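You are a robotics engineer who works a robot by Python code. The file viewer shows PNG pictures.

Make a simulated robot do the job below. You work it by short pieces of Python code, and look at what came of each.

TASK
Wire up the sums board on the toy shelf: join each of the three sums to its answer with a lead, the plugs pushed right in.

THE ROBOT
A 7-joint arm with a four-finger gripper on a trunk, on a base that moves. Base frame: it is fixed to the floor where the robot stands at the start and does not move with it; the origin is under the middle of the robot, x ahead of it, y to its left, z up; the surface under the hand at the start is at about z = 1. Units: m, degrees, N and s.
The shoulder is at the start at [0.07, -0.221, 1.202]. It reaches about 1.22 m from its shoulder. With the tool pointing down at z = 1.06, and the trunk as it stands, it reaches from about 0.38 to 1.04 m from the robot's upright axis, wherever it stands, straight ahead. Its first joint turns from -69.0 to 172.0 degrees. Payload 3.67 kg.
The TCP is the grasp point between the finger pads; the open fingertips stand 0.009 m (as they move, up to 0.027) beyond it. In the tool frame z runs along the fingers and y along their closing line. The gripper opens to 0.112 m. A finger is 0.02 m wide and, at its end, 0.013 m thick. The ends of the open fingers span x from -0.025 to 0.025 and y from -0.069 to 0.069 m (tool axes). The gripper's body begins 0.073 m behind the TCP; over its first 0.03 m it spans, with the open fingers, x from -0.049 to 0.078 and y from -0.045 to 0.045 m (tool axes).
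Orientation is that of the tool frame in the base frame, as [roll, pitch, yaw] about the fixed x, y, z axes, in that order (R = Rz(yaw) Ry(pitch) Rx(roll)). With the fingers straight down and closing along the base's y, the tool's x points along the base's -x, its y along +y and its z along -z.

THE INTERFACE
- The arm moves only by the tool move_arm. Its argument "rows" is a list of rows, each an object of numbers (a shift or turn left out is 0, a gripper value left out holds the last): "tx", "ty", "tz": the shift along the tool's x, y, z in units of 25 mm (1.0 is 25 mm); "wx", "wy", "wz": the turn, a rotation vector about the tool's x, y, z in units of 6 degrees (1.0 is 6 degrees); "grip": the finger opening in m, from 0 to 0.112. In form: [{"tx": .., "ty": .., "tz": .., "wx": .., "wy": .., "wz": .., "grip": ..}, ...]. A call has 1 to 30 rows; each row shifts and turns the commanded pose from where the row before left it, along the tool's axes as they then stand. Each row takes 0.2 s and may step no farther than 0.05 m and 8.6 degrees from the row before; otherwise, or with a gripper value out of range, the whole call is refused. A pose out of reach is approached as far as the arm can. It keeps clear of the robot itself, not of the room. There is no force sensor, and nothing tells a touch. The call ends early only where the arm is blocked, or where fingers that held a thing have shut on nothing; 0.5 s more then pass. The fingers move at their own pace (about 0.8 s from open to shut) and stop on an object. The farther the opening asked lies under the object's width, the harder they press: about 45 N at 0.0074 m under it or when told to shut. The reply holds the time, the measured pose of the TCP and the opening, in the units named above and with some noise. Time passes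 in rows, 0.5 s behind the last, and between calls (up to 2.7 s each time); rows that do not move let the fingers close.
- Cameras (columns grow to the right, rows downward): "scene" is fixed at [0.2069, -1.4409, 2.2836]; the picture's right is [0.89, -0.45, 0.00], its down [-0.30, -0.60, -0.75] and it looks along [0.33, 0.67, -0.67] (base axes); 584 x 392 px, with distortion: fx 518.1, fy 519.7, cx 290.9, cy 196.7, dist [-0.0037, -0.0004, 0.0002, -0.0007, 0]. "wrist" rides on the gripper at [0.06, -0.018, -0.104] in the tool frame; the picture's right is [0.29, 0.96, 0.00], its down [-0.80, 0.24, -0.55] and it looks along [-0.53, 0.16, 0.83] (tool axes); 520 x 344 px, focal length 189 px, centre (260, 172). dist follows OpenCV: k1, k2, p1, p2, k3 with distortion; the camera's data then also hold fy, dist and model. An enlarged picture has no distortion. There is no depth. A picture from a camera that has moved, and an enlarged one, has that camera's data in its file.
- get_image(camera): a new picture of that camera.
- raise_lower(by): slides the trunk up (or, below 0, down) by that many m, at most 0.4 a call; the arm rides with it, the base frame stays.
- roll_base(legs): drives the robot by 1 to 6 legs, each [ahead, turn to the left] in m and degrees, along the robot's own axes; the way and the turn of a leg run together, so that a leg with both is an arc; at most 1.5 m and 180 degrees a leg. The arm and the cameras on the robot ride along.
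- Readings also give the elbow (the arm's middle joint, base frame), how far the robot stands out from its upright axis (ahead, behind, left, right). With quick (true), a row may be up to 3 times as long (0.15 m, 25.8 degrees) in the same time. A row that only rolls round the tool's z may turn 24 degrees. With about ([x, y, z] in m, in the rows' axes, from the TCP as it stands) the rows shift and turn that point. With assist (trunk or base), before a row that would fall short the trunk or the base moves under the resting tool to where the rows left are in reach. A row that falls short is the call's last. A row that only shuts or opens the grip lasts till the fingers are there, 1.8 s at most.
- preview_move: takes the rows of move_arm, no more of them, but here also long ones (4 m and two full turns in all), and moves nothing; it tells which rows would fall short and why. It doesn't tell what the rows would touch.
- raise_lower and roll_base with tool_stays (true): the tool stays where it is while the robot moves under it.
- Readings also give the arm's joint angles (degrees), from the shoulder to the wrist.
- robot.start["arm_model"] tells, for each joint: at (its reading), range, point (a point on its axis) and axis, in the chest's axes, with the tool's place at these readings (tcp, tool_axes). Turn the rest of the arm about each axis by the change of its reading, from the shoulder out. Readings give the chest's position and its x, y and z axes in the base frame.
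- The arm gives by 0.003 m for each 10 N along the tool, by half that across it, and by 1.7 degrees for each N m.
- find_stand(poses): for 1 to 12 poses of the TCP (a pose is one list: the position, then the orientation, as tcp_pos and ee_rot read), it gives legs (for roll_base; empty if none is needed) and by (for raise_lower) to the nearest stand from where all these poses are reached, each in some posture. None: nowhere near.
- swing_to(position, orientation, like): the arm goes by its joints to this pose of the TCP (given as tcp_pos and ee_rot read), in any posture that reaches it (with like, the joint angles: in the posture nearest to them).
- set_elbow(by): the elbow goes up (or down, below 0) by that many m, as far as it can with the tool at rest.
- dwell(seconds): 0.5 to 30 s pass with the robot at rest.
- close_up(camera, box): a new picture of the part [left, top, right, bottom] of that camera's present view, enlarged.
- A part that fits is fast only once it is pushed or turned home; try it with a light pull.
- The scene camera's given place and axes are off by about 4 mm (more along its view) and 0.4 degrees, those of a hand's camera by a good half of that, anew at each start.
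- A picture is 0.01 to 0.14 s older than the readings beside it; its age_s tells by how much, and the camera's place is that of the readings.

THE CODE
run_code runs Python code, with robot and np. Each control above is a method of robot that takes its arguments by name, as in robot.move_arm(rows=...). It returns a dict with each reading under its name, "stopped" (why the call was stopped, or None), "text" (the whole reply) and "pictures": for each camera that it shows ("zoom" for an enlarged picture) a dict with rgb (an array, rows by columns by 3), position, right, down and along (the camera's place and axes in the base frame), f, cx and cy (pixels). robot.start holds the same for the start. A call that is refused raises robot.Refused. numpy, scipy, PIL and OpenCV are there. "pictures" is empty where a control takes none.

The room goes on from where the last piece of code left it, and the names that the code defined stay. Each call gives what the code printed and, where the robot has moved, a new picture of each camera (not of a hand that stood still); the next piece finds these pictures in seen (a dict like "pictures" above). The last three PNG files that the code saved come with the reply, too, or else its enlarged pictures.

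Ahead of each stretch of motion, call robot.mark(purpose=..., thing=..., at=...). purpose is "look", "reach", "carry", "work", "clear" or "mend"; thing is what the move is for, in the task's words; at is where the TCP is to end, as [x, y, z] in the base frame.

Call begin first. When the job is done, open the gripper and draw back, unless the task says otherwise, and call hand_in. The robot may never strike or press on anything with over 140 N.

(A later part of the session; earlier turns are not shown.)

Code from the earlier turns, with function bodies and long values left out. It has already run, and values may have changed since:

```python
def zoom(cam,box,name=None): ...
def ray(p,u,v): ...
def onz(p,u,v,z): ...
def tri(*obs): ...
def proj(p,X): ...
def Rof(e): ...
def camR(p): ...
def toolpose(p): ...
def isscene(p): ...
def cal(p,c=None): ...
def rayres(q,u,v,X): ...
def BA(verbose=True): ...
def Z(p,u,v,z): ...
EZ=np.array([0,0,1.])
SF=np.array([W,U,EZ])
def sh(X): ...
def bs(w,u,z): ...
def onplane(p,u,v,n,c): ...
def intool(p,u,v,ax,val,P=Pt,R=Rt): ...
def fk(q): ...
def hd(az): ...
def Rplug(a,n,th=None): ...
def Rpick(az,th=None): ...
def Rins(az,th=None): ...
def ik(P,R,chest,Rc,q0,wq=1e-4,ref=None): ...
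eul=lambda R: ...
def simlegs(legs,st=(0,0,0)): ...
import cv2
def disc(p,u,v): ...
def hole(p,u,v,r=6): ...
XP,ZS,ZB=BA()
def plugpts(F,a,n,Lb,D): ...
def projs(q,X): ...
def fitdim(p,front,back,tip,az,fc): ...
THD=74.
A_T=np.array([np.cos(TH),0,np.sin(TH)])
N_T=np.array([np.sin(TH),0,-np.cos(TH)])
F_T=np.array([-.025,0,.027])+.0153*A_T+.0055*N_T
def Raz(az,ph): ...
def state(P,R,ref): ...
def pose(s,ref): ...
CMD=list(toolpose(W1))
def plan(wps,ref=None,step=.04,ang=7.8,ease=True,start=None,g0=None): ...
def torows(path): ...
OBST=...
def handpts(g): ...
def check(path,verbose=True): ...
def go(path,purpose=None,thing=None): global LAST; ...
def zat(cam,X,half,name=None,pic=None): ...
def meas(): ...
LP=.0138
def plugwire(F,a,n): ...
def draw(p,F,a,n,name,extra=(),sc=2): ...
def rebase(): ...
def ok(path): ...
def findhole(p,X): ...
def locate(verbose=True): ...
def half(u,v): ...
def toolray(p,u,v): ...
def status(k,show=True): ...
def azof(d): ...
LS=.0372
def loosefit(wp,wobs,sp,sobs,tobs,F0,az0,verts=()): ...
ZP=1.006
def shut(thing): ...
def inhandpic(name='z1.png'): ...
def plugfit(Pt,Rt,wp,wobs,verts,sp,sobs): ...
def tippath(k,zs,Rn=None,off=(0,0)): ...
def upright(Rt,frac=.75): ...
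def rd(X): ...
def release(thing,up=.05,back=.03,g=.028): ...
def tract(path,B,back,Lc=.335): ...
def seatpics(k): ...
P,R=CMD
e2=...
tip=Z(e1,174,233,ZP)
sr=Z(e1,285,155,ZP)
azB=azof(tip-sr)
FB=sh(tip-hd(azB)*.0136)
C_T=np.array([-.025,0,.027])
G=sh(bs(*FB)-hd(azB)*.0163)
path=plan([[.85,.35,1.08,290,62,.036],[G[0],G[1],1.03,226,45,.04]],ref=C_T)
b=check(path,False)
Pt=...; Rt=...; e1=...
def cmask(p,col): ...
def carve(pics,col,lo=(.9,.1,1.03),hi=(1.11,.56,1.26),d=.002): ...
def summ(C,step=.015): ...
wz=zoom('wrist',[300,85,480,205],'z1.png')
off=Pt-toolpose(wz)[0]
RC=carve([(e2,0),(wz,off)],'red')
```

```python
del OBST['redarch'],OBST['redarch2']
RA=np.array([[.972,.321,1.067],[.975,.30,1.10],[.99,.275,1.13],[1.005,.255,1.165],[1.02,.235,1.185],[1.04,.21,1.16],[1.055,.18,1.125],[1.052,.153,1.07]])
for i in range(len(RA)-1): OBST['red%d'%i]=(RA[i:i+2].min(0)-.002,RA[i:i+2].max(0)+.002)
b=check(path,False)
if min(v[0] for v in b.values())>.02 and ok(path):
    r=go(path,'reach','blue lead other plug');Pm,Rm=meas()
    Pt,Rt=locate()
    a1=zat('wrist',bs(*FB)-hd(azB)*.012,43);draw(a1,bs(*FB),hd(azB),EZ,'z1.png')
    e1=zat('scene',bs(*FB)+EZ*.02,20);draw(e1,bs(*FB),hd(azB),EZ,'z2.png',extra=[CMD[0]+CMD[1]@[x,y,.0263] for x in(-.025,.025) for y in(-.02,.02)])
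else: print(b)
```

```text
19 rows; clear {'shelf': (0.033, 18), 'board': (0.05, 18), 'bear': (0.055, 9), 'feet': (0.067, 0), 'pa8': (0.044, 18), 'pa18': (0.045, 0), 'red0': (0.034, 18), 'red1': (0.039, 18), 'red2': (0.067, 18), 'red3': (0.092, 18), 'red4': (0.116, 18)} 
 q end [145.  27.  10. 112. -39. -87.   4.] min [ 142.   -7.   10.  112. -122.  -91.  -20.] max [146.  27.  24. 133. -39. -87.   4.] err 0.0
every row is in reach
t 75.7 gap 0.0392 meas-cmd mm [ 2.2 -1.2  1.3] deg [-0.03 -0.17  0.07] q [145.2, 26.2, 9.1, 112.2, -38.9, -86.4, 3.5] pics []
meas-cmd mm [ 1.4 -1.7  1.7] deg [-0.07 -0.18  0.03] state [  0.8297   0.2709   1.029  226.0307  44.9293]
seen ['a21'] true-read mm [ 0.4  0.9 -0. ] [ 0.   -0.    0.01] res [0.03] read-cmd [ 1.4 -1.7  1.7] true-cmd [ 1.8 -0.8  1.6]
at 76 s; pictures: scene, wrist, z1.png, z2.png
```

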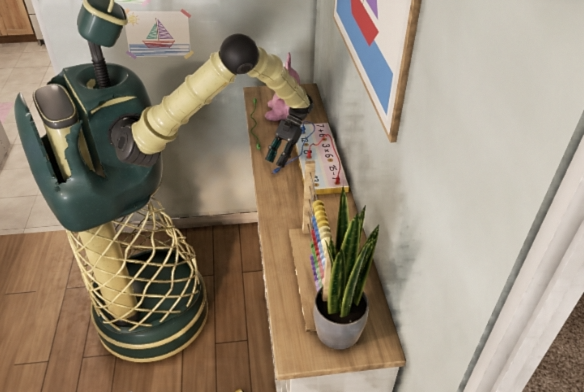

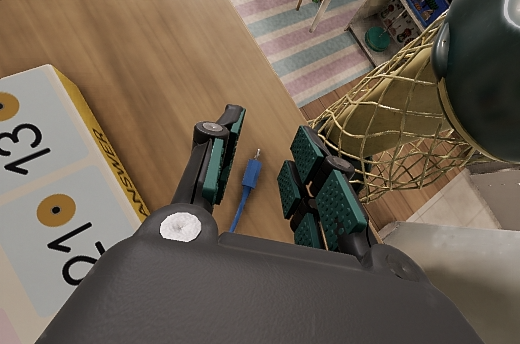

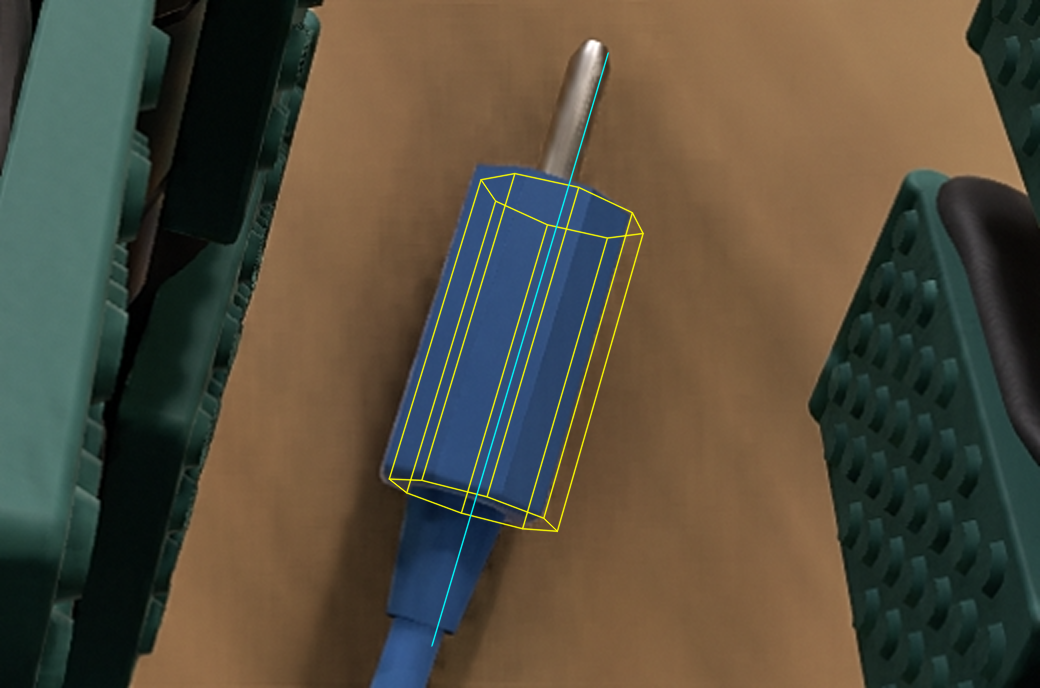

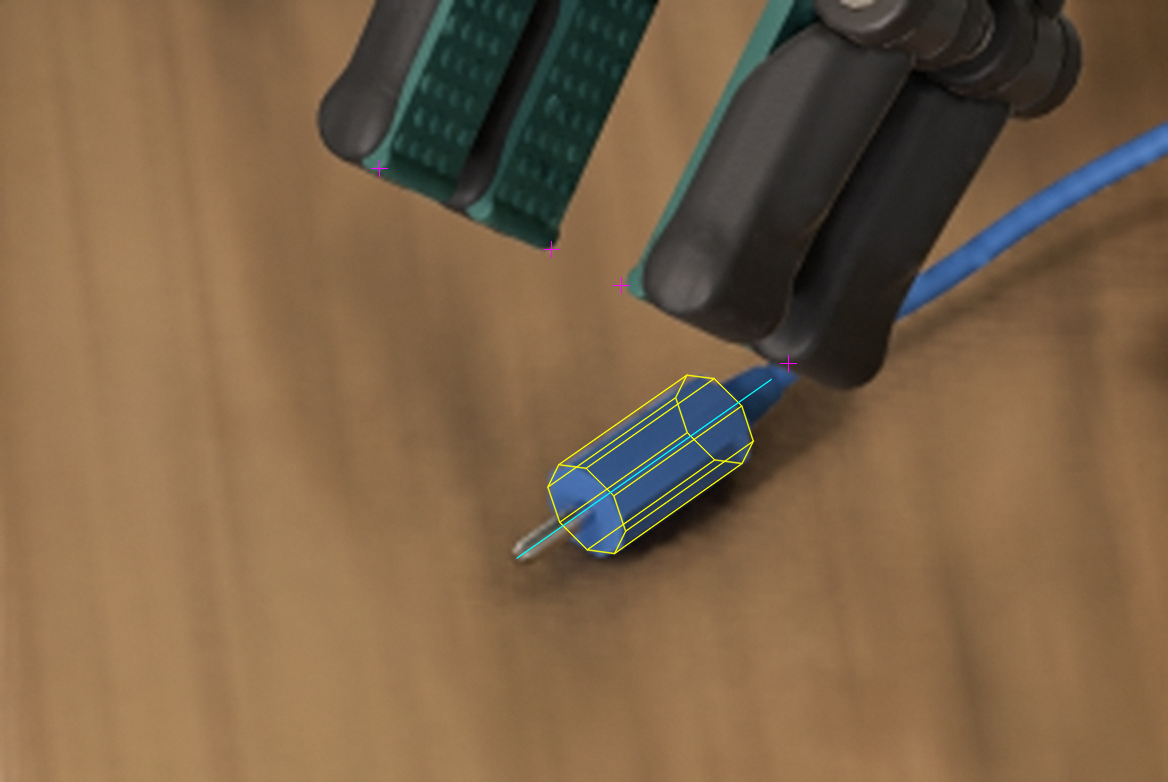

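```python
path=plan([[G[0],G[1],1.0003,224,45,.03]],ref=C_T,step=.015)
path+=[(path[-1][0],path[-1][1],.008)]
r=go(path,'reach','blue lead other plug')
if r['finger_gap']>.011:
    path=plan([[.832,.276,1.0023,243,45],[.826,.268,1.0004,262,45]],ref=C_T,step=.015,ang=7)
    if ok(path): r=go(path,'carry','blue lead other plug, turned along the shelf')
Pm,Rm=meas()
Fq=bs(.826,.268,1.006)+hd(262)*.0163
a1=zat('wrist',Fq-hd(262)*.012,43);draw(a1,Pm+Rm@CMD[1].T@(Fq-CMD[0]),hd(262),EZ,'z1.png')
e1=zat('scene',Fq+EZ*.02,24);draw(e1,Fq,hd(262),EZ,'z2.png')
```

```text
t 78.0 gap 0.014 meas-cmd mm [ 2.2 -0.2  1.7] deg [-0.02  0.12  0.16] q [142.2, 26.6, 8.9, 111.8, -38.8, -84.2, 5.1] pics []
8 rows; clear {'shelf': (0.003, 7), 'board': (0.036, 0), 'pa8': (0.029, 0), 'pa18': (0.091, 1), 'red0': (0.024, 0), 'red1': (0.04, 0), 'red2': (0.068, 0), 'red3': (0.093, 0), 'red4': (0.117, 0)} 
 q end [146.  24.  12. 125. -62. -79.  -8.] min [142.  24.   9. 113. -62. -84.  -8.] max [146.  26.  12. 125. -40. -79.   4.] err 0.0
every row is in reach
t 80.0 gap 0.014 meas-cmd mm [ 1.3 -1.4  1.1] deg [-0.    0.    0.13] q [146.0, 23.7, 11.5, 124.6, -62.2, -78.4, -8.6] pics []
meas-cmd mm [ 0.4 -1.8  3.2] deg [-0.13  0.01  0.  ] state [  0.8241   0.2502   1.0011 262.0042  45.1324]
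at 80 s; pictures: scene, wrist, z1.png, z2.png
```

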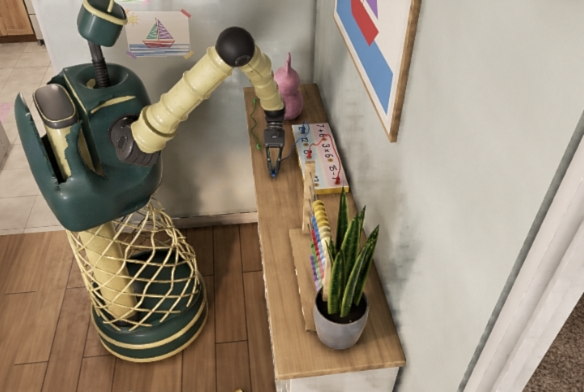

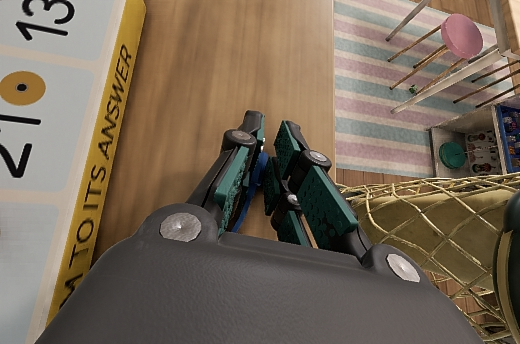

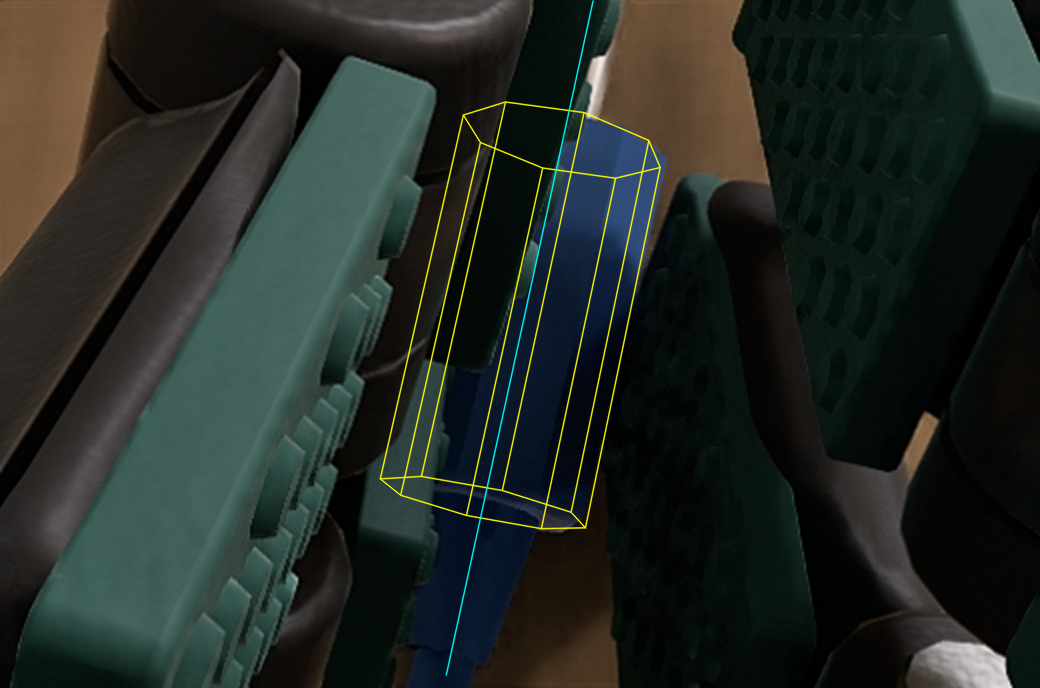

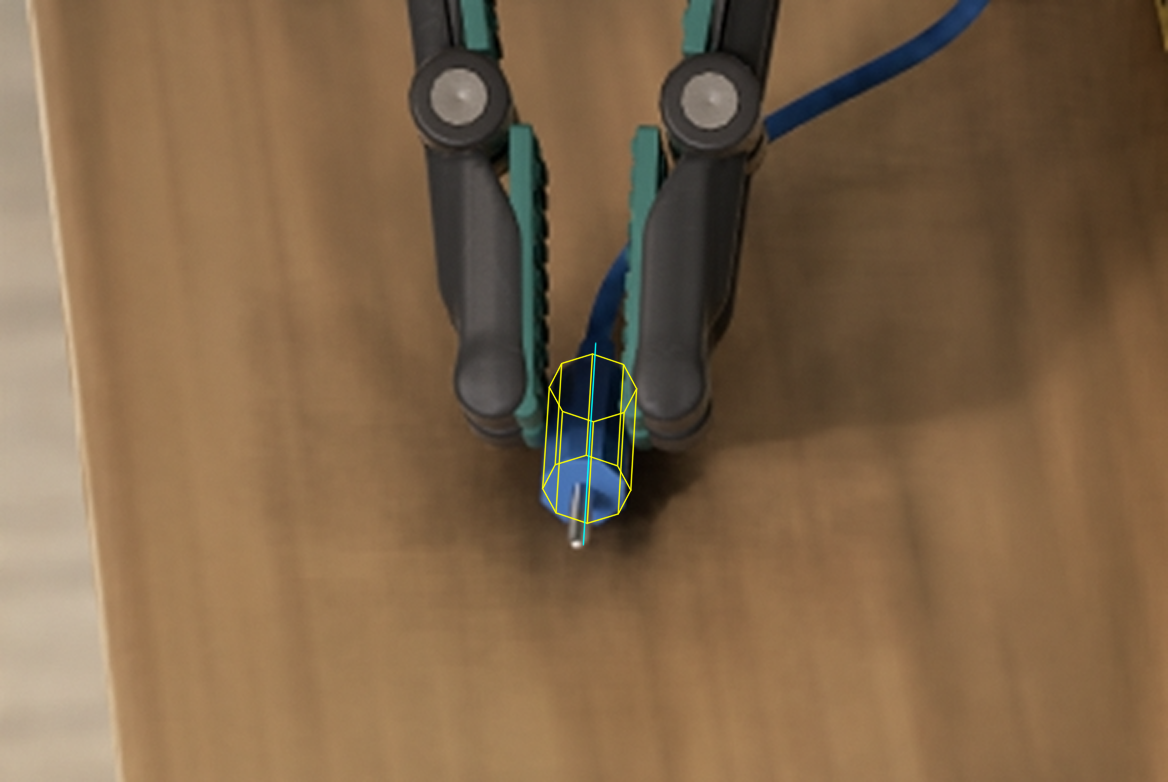

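```python
path=[(CMD[0],CMD[1],.020)]+plan([[.826,.268,1.0006,257,THD]],ref=C_T,ang=7,g0=.020)
if ok(path): r=go(path,'reach','blue lead other plug')
Pm,Rm=meas()
a1=zat('wrist',Pm+Rm@(F_T-A_T*.012),43);draw(a1,Pm+Rm@F_T,Rm@A_T,Rm@N_T,'z1.png')
e1=zat('scene',Fq+EZ*.02,20);draw(e1,CMD[0]+CMD[1]@F_T,hd(257),EZ,'z2.png',extra=[CMD[0]+CMD[1]@[x,y,.027] for x in(-.025,.025) for y in(-.01,.01)])
e2=zoom('scene',[240,100,370,200],'z3.png')
```

```text
8 rows; clear {'shelf': (0.003, 0), 'board': (0.026, 7), 'bear': (0.088, 7), 'feet': (0.095, 7), 'pa8': (0.076, 7), 'pa18': (0.042, 7), 'red0': (0.083, 7), 'red1': (0.093, 5), 'red2': (0.115, 1)} 
 q end [133.  10.  10. 115. -55. -96.  -7.] min [133.  10.  10. 115. -62. -96.  -8.] max [146.  24.  12. 125. -55. -78.  -7.] err 0.0
every row is in reach
t 82.4 gap 0.02 meas-cmd mm [1.  0.2 0.8] deg [-0.1   0.02  0.03] q [133.0, 9.8, 9.8, 115.4, -54.5, -96.0, -6.6] pics []
meas-cmd mm [ 0.5 -0.6  2.9] deg [-0.25  0.05 -0.02] state [  0.823    0.2523   1.0091 256.9757  74.2591]
at 83 s; pictures: scene, wrist, z1.png, z2.png, z3.png
```

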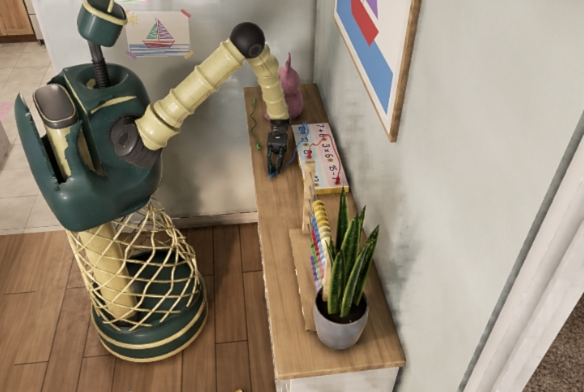

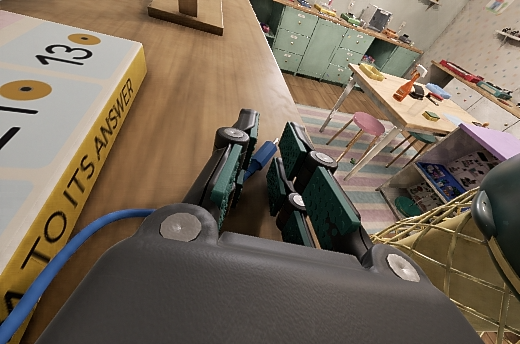

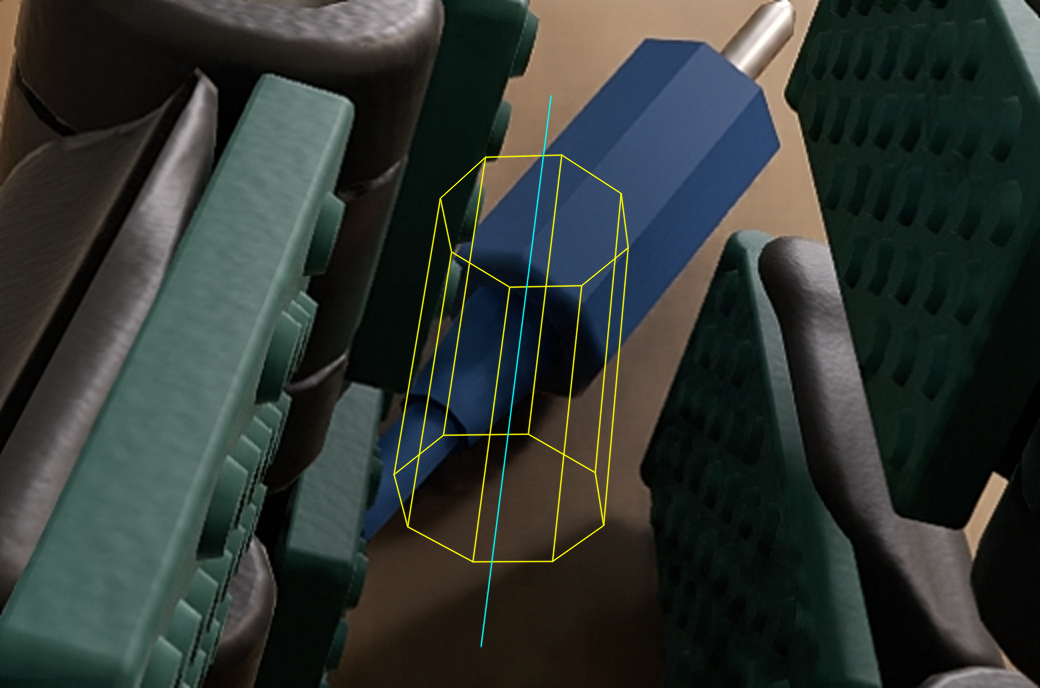

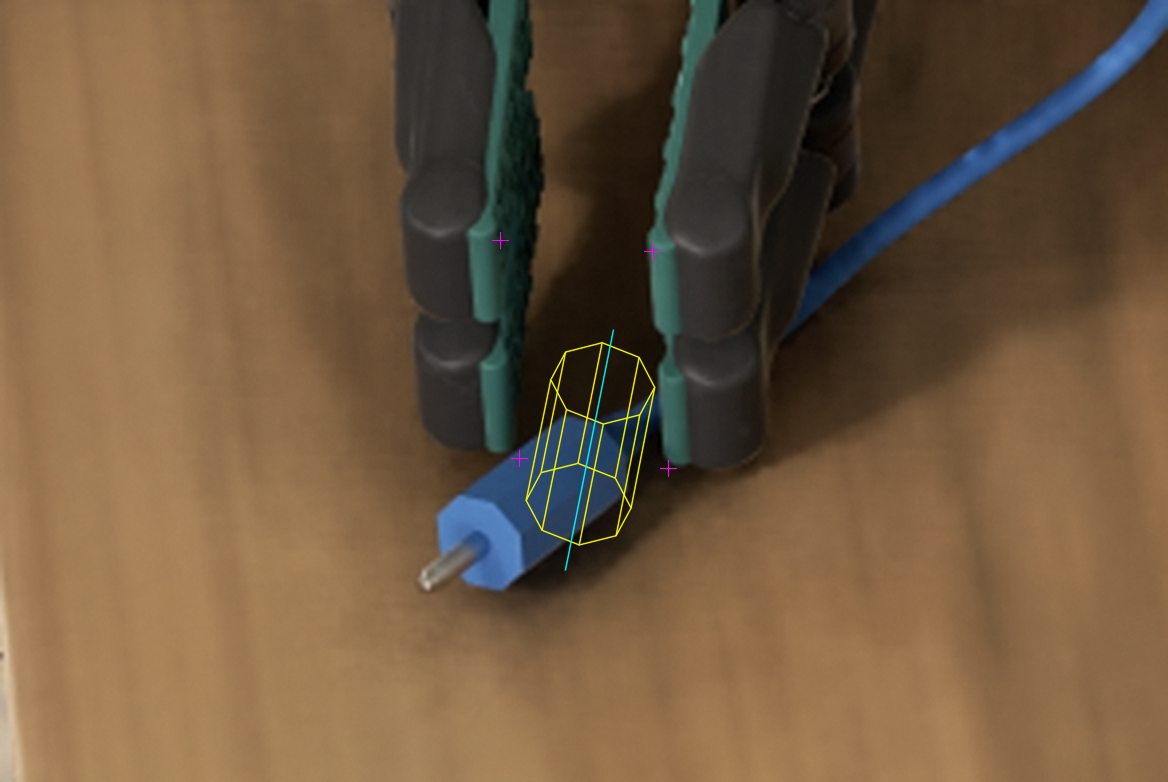

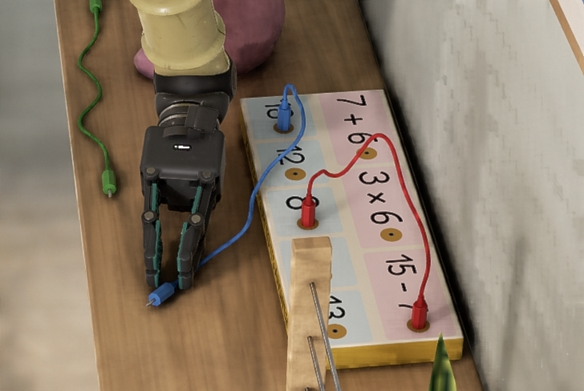

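```python
Pt,Rt,F,a,n=loosefit(a1,[((785,8),LP),((438,422),-LS)],e1,[((423,585),LP),((481,542),0)],
   [((494,228),[.025,.01,.027]),((515,451),[-.025,.01,.027]),((652,238),[.025,-.01,.027]),((668,461),[-.025,-.01,.027])],bs(.808,.241,1.006),225,verts=[(645,38),(706,41),(759,84),(779,146)])
azB=azof(a);Pl,Rl=locate()
for azg in(240,243,246):
    G=sh(F-a*.020+hd(azg)*.021)
    print(azg,G);check(plan([[G[0],G[1],1.006,azg,THD,.032]],step=.015))
```

```text
true-read [-0.4  1.5 -1.6] true-cmd [-0.2  0.7  1.3] F [0.8086 0.2426 1.0096] az 231.7 pitch,roll [  6.1 -12.9] rel sd [0.2 0.4 0.4] res [1.8 1.6 0.3 0.8 1.3 0.7 1.2 0.2 0.5 0.6 0.3 0.5]
seen ['a13', 'a21'] true-read mm [ 0.   1.4 -0.6] [-0.01  0.    0.  ] res [0.06 0.09] read-cmd [ 0.4 -0.8  2.9] true-cmd [0.4 0.7 2.3]
240 [0.8105 0.24   1.0074]
5 rows; clear {'shelf': (0.003, 4), 'board': (0.004, 4), 'bear': (0.092, 0), 'feet': (0.098, 0), 'pa8': (0.044, 4), 'pa18': (-0.003, 4), 'red0': (0.052, 4), 'red1': (0.065, 4), 'red2': (0.097, 4)} 
 q end [132.  14.   7. 110. -44. -99.  -4.] min [132.  10.   7. 110. -53. -99.  -6.] max [133.  14.   9. 115. -44. -96.  -4.] err 0.0
243 [0.8114 0.2395 1.0074]
4 rows; clear {'shelf': (0.003, 3), 'board': (0.007, 3), 'bear': (0.093, 0), 'feet': (0.1, 0), 'pa8': (0.05, 3), 'pa18': (0.002, 3), 'red0': (0.058, 3), 'red1': (0.071, 3), 'red2': (0.102, 3)} 
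 q end [132.  13.   7. 112. -46. -98.  -5.] min [132.  10.   7. 112. -53. -98.  -6.] max [133.  13.   9. 115. -46. -96.  -5.] err 0.0
246 [0.8124 0.239  1.0074]
4 rows; clear {'shelf': (0.003, 3), 'board': (0.011, 3), 'bear': (0.093, 0), 'feet': (0.099, 0), 'pa8': (0.057, 3), 'pa18': (0.01, 3), 'red0': (0.065, 3), 'red1': (0.076, 3), 'red2': (0.108, 3)} 
 q end [132.  13.   7. 113. -48. -98.  -5.] min [132.  10.   7. 113. -53. -98.  -6.] max [133.  13.   9. 115. -48. -96.  -5.] err 0.0
at 83 s; pictures: 397_zoom.png, 398_zoom.png
```

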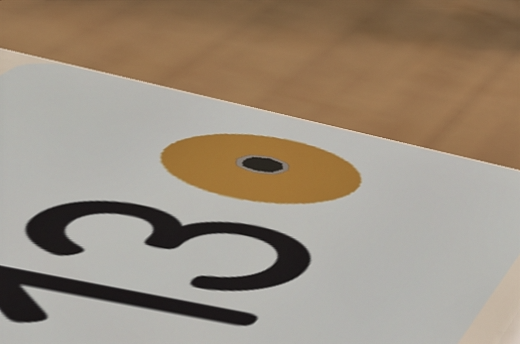

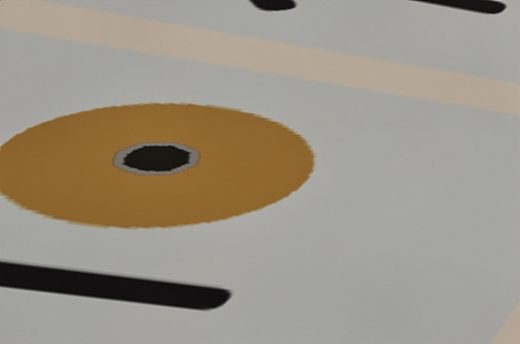

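```python
CMD[0]=(Pt+Pl)/2;CMD[1]=Rt;azg=246
G=sh(F-a*.020+hd(azg)*.021);s=state(*CMD,F_T)
path=[(CMD[0]+EZ*.002,CMD[1],.036)]+plan([[(s[0]+G[0])/2,(s[1]+G[1])/2,1.013,251,THD],[G[0],G[1],1.0062,azg,THD]],step=.008,ang=4,g0=.036,start=(CMD[0]+EZ*.002,CMD[1]))
if ok(path): r=go(path,'mend','blue lead other plug')
Pm,Rm=meas();Pl,Rl=locate()
a1=zat('wrist',Pm+Rm@(F_T-A_T*.008),46);draw(a1,Pm+Rm@F_T,Rm@A_T,Rm@N_T,'z1.png')
e1=zat('scene',F+EZ*.02,20);draw(e1,CMD[0]+CMD[1]@F_T,hd(azg),EZ,'z2.png',extra=[CMD[0]+CMD[1]@[x,y,.0266] for x in(-.025,.025) for y in(-.018,.018)])
```

```text
7 rows; clear {'shelf': (0.004, 6), 'board': (0.011, 6), 'bear': (0.087, 0), 'feet': (0.095, 0), 'pa8': (0.057, 6), 'pa18': (0.01, 6), 'red0': (0.065, 6), 'red1': (0.076, 6), 'red2': (0.108, 6)} 
 q end [132.  13.   7. 113. -48. -98.  -5.] min [132.  10.   7. 113. -54. -98.  -7.] max [133.  13.  10. 115. -48. -96.  -5.] err 0.0
every row is in reach
t 84.7 gap 0.036 meas-cmd mm [ 0.3 -0.8 -0.1] deg [ 0.35  0.06 -0.15] q [132.5, 12.8, 7.3, 112.7, -48.0, -97.7, -5.2] pics []
meas-cmd mm [ 0.7 -1.5 -0.1] deg [ 0.24  0.04 -0.04] state [  0.8131   0.2377   1.006  245.9609  73.7951]
seen ['a13'] true-read mm [ 0.1  0.2 -0.3] [0. 0. 0.] res [0.] read-cmd [ 0.7 -1.5 -0.1] true-cmd [ 0.8 -1.3 -0.4]
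at 85 s; pictures: scene, wrist, z1.png, z2.png
```

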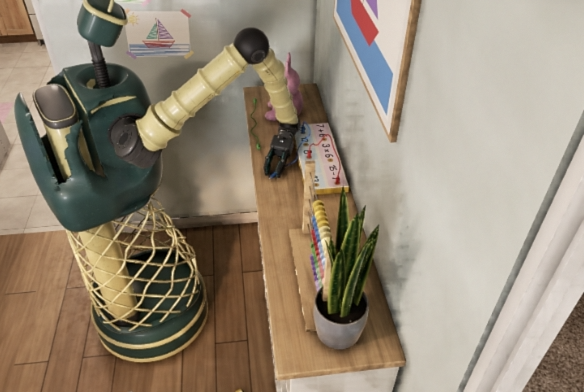

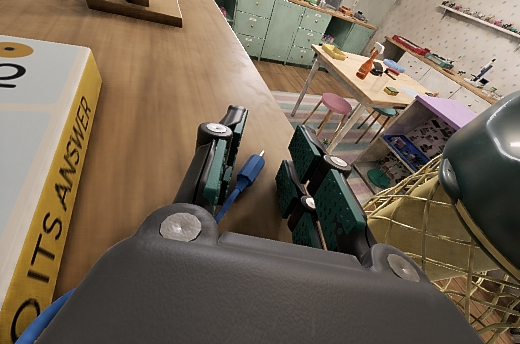

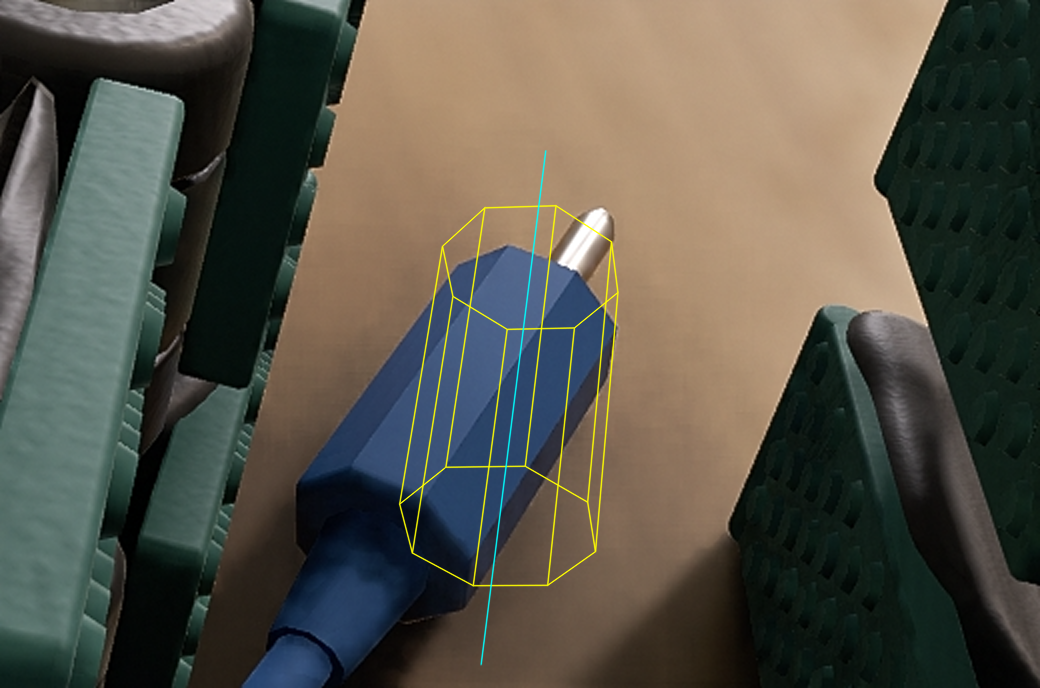

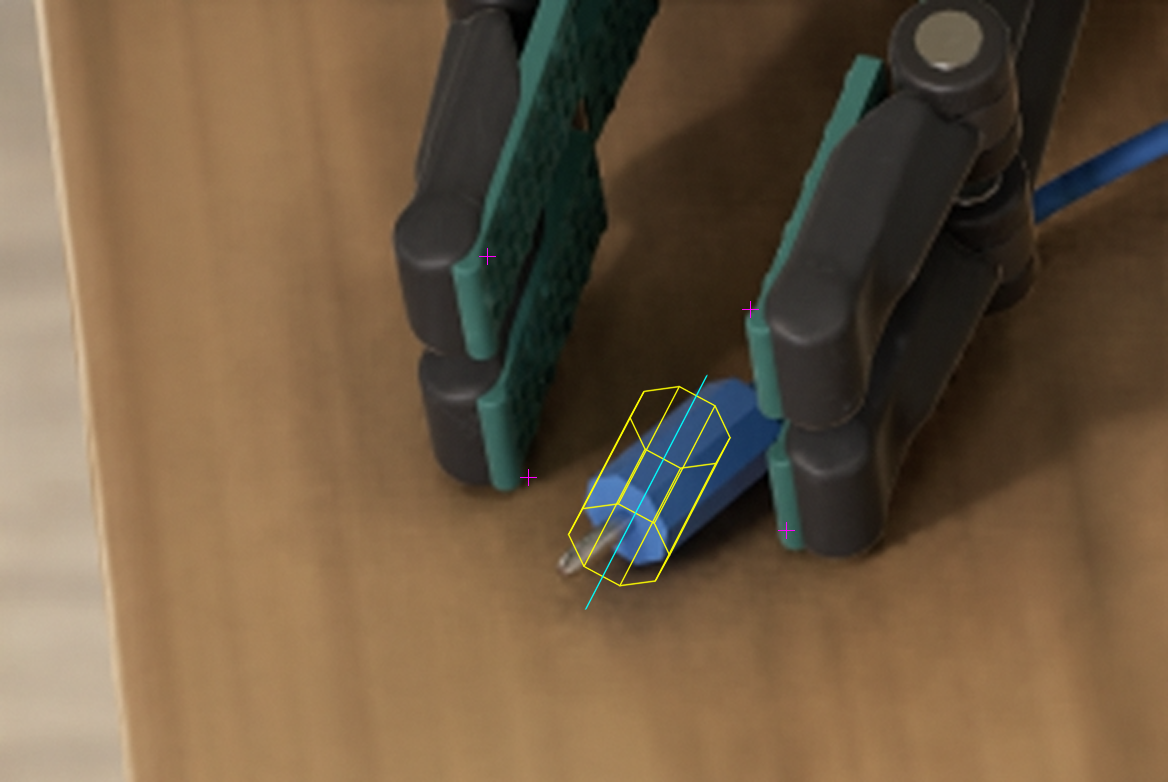

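```python
Pt,Rt,F,a,n=loosefit(a1,[((601,213),LP),((305,660),-LS)],e1,[((562,571),LP),((627,521),0)],
   [((476,264),[.025,.018,.0266]),((517,488),[-.025,.018,.0266]),((746,318),[.025,-.018,.0266]),((781,545),[-.025,-.018,.0266])],bs(.813,.243,1.006),226,verts=[(455,267),(510,245),(578,271),(617,330)])
piv=Rt.T@(F-a*.02-Pt)-(F_T-A_T*.02);print('pivot along,y,n mm',piv@A_T*1000,piv[1]*1000,piv@N_T*1000)
```

```text
true-read [-1.5  0.4 -0.5] true-cmd [-0.7 -1.  -0.6] F [0.8138 0.244  1.0063] az 227.2 pitch,roll [-1.4 13.8] rel sd [0.3 0.4 0.4] res [2.1 1.9 1.1 0.4 0.3 0.9 1.  0.7 0.8 0.8 0.2 0.8]
pivot along,y,n mm -5.2494217901382765 -6.019253163145543 1.2359002980963882
at 85 s; pictures: none, as the robot has not moved
```

```python
P,R=CMD;d=R@(-A_T*.0045+np.array([0,-.0025,0])+N_T*.0004)
go([(P+d*.5,R,.032),(P+d,R,.028),(P+d,R,0.)],'reach','blue lead other plug');Pm,Rm=meas()
pw0=zat('wrist',Pm+Rm@(F_T-A_T*.012),43);q=dict(pw0);q['rgb']=(255*(pw0['rgb']/255.)**.6).astype(np.uint8);draw(q,Pm+Rm@F_T,Rm@A_T,Rm@N_T,'z1.png')
ps0=zat('scene',Pm+Rm@F_T+EZ*.01,16);draw(ps0,Pm+Rm@F_T,Rm@A_T,Rm@N_T,'z2.png',extra=[Pm+Rm@[x,y,.027] for x in(-.025,.025) for y in(-.007,.007)])
```

```text
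t 85.8 gap 0.0141 meas-cmd mm [ 2.2 -1.7  0.6] deg [ 0.46  0.04 -0.04] q [132.4, 12.7, 7.4, 112.0, -47.8, -98.0, -5.7] pics []
meas-cmd mm [ 1.1 -3.3  1.7] deg [ 0.27  0.2  -0.09] state [  0.8175   0.239    1.0082 245.9056  73.8366]
at 86 s; pictures: scene, wrist, z1.png, z2.png
```

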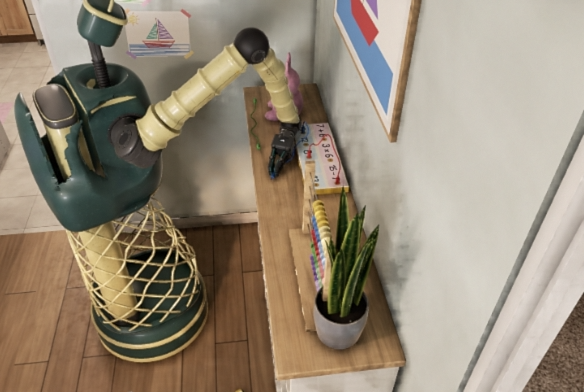

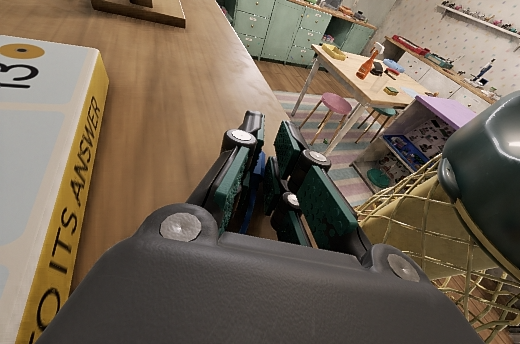

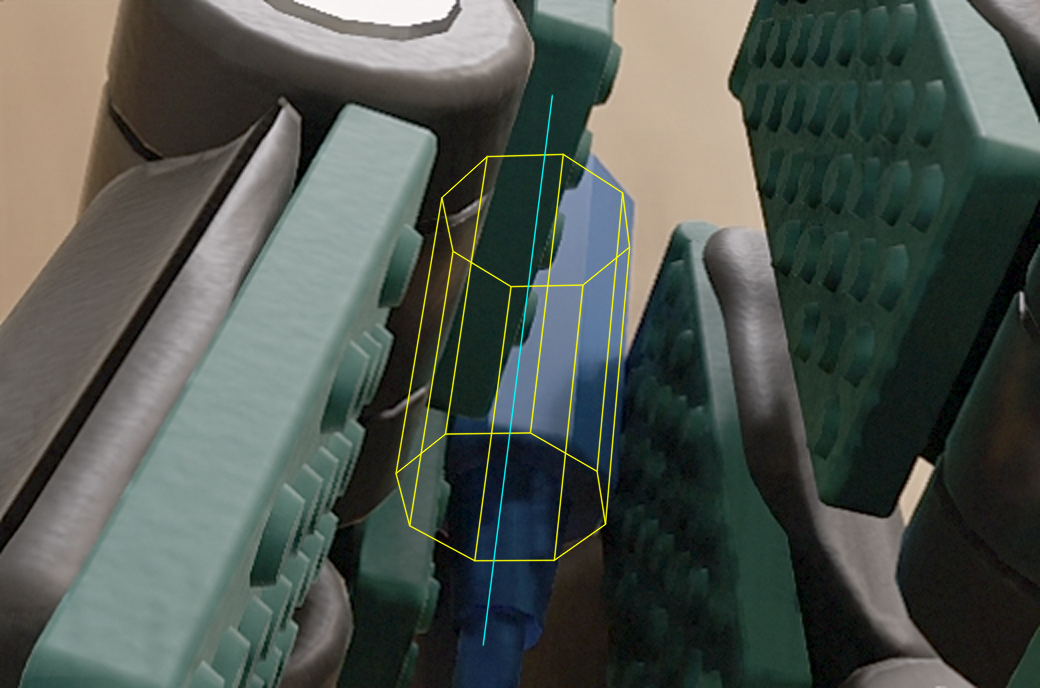

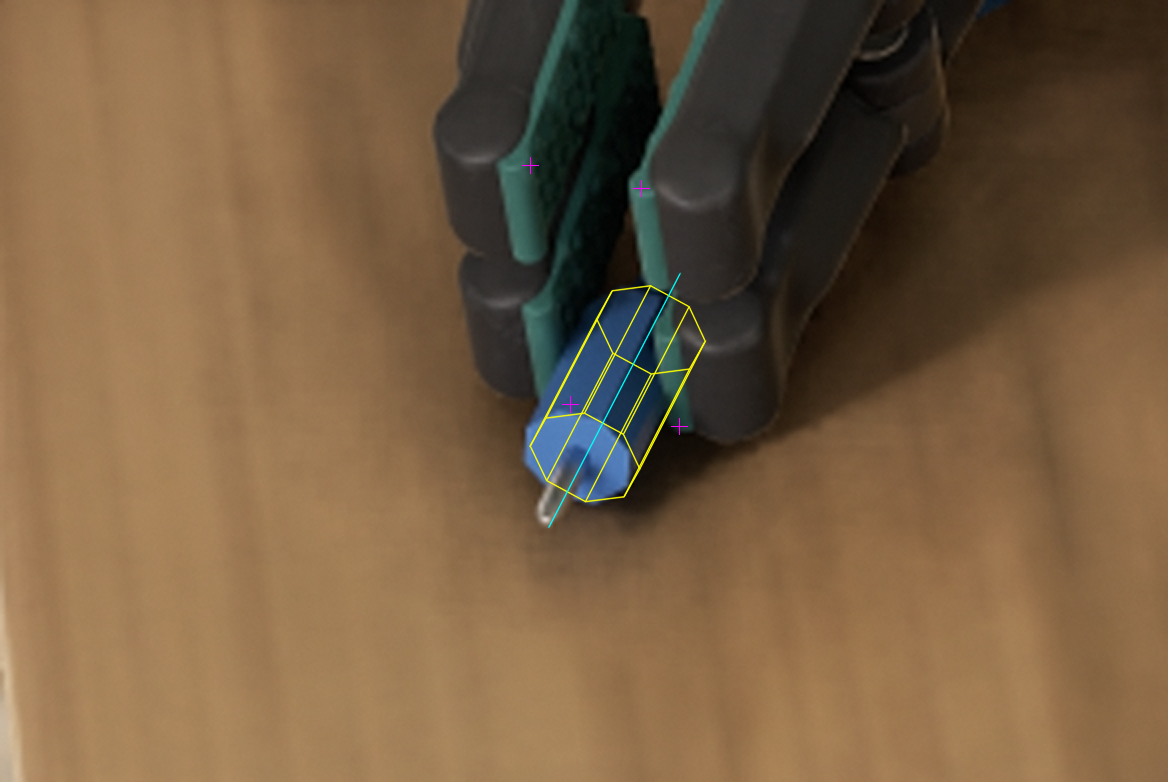

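```python
FH=F_T+A_T*.0007+N_T*.0004+np.array([0,.0004,0]);T=sh(XP['s36'])
path=plan([[.82,.242,1.05,244,69],[.875,.28,1.14,205,25],[.965,.33,1.15,155,-6],[1.04,.312,1.105,133,-15],[T[0],T[1],T[2]+LP+.009,130,-16.5]],ref=FH,step=.03)
b=check(path,False)
if ok(path) and min(v[0] for v in b.values())>.008:
    r=go(path,'carry','blue lead plug to sum 3x6')
    Fh,ah,nh=FH,A_T,N_T;TIP=Fh+ah*LP
    Pt,Rt,pw,ps=status('s36');pw=inhandpic()
    e2=zoom('scene',[260,95,380,200],'z3.png')
```

```text
25 rows; clear {'shelf': (0.014, 0), 'board': (0.018, 0), 'wall': (0.036, 24), 'frame': (0.09, 20), 'bear': (0.116, 0), 'pa8': (0.024, 24), 'ps157': (0.119, 24), 'pa18': (0.007, 0), 'red0': (0.022, 24), 'red1': (0.02, 24), 'red2': (0.004, 24), 'red3': (0.02, 24), 'red4': (0.041, 24), 'red5': (0.072, 24), 'red6': (0.098, 24)} 
 q end [150.  12.  -7. 106. -35. -40.  89.] min [ 134.   12.   -7.  106.  -48. -101.   -7.] max [166.  41.  14. 113. -34. -40.  89.] err 0.0
every row is in reach
at 86 s; pictures: scene, wrist
```

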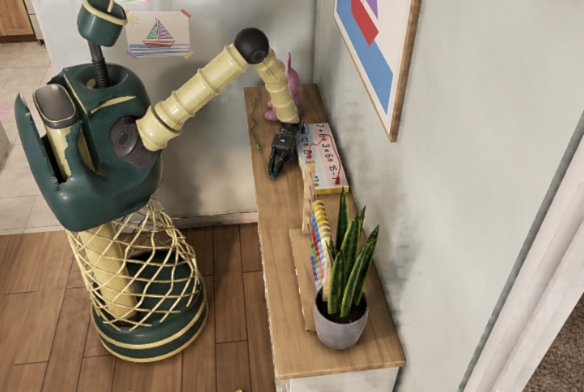

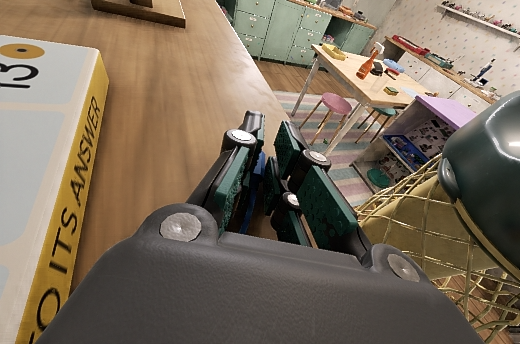

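```python
path=plan([[.818,.240,1.05,245,68],[.875,.28,1.14,205,25],[.965,.33,1.15,152,-6],[1.04,.312,1.105,126,-15],[T[0],T[1],T[2]+LP+.009,122,-16.5]],ref=FH,step=.03)
if ok(path):
    r=go(path,'carry','blue lead plug to sum 3x6')
    Fh,ah,nh=FH,A_T,N_T;TIP=Fh+ah*LP
    Pt,Rt,pw,ps=status('s36');pw=inhandpic()
    e2=zoom('scene',[260,95,380,200],'z3.png')
```

```text
25 rows; clear {'shelf': (0.014, 0), 'board': (0.019, 0), 'wall': (0.031, 24), 'frame': (0.085, 20), 'bear': (0.116, 0), 'pa8': (0.028, 24), 'pa18': (0.009, 0), 'red0': (0.028, 24), 'red1': (0.023, 19), 'red2': (0.007, 24), 'red3': (0.026, 24), 'red4': (0.048, 24), 'red5': (0.076, 24), 'red6': (0.099, 24)} 
 q end [149.   8. -10. 104. -27. -41.  90.] min [134.   8. -10. 104. -48. -99.  -6.] max [166.  39.  13. 114. -27. -41.  90.] err 0.0
every row is in reach
t 91.3 gap 0.0141 meas-cmd mm [ 2.5 -0.8  0.2] deg [ 0.44  0.05 -0.12] q [147.1, 1.1, -15.7, 104.0, -12.2, -38.5, 78.5] pics []
seen ['a13', 'a21', 's76'] true-read mm [0.4 1.3 0.8] [ 0.02 -0.    0.03] res [0.09 0.12 0.06] read-cmd [-0.2 -0.1  0.2] true-cmd [0.3 1.3 1.1]
tip - socket mm [ 0.2  1.3 10. ] axis [ 0.004 -0.003 -1.   ] cmd tip [ 0.1 -0.1  9. ]
at 91 s; pictures: scene, wrist, z2.png, z1.png, z3.png
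```

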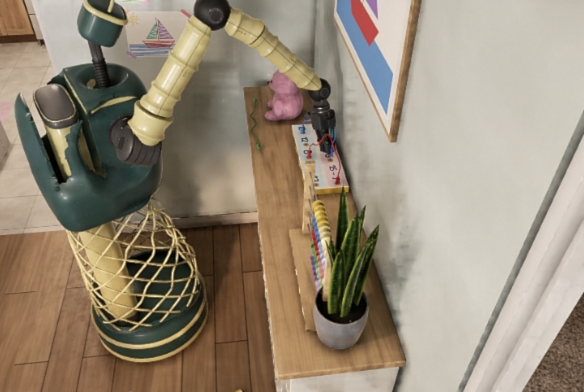

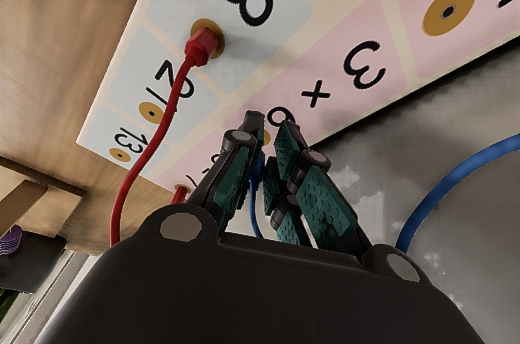

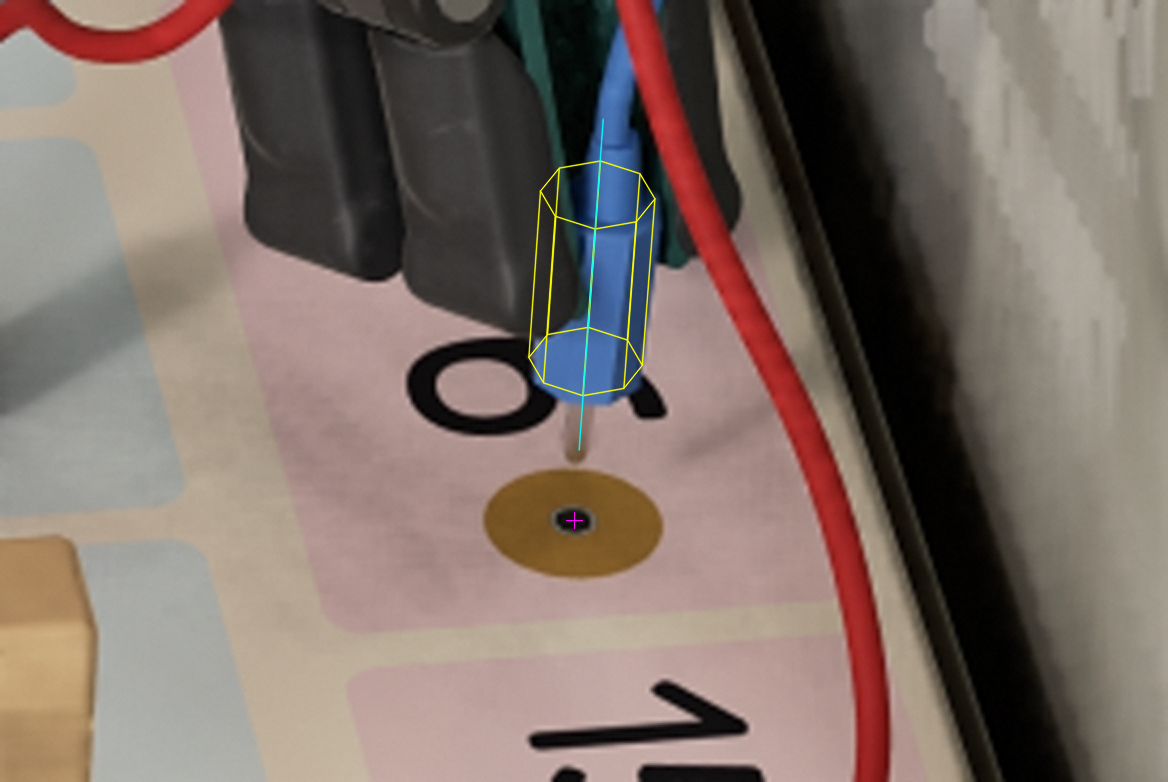

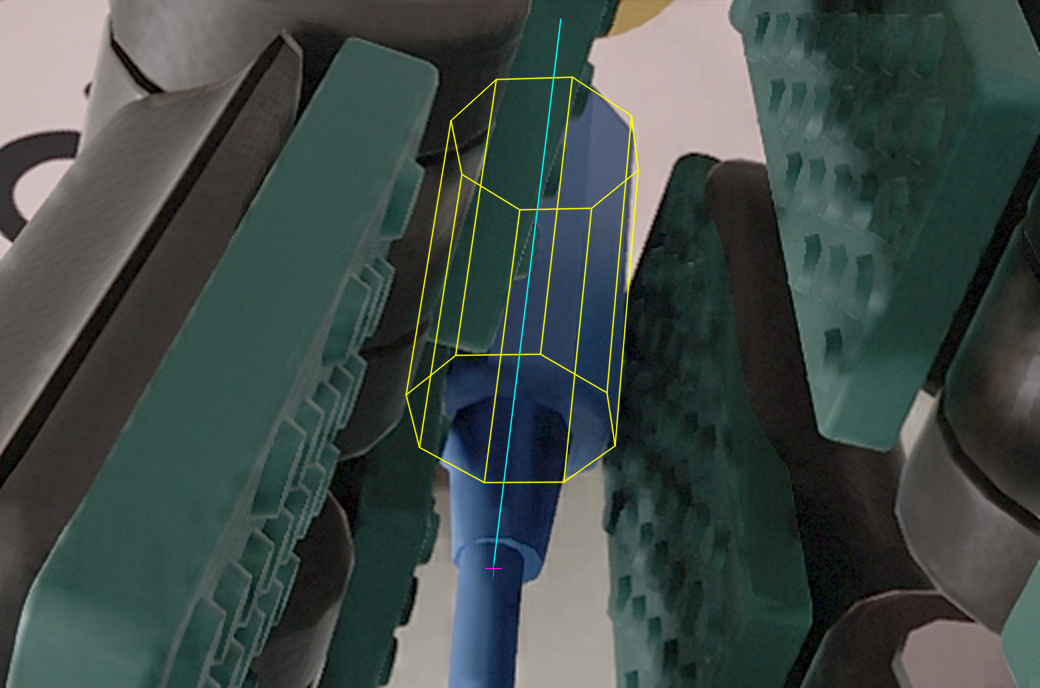

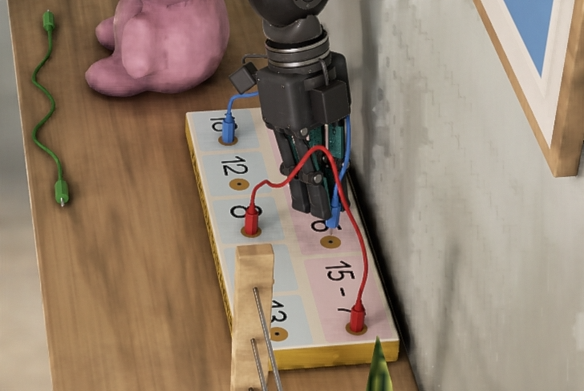

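```python
LS=.0368
Fh,ah,nh=plugfit(Pt,Rt,pw,[((497,570),-LS),((508,430),-.0262)],[(594,90),(632,138)],ps,[((575,460),LP),((617,138),-LS)]);TIP=Fh+ah*LP
print((sh(Pt+Rt@TIP-XP['s36'])*1000).round(1),sh(Rt@ah),'corner margin mm',(Fh-[.025,0,.027])@ah*1000)
```

```text
plug in hand: d(a,n,y) mm [ 1.8 -0.7 -0.1] pitch,yaw,roll [ 1.8  1.5 20.9] res [0.7 0.5 0.3 0.3 0.7 0.9]
[-0.2  0.4  8.8] [-0.0348  0.0098 -0.9993] corner margin mm 2.0273190604154054
at 91 s; pictures: none, as the robot has not moved
```

```python
CMD[0],CMD[1]=Pt,Rt
r=go(tippath('s36',[.005,.002,-.001,-.005],upright(Rt)),'work','blue lead plug into sum 3x6')
Pt,Rt,pw,ps=status('s36')
```

```text
t 92.7 gap 0.0141 meas-cmd mm [ 1.  -1.8 -0.7] deg [-0.08 -0.28  0.14] q [146.3, -0.1, -16.2, 105.6, -12.3, -34.9, 79.4] pics []
seen ['a13', 'a21', 's76'] true-read mm [-0.7  0.7  1.6] [ 0.12 -0.02 -0.11] res [0.3  0.27 0.24] read-cmd [ 0.5 -0.9 -1. ] true-cmd [-0.2 -0.2  0.6]
tip - socket mm [ 0.1 -0.2 -4.3] axis [-0.005  0.004 -1.   ] cmd tip [ 0.  0. -5.]
at 93 s; pictures: scene, wrist, z1.png, z3.png, z2.png
```

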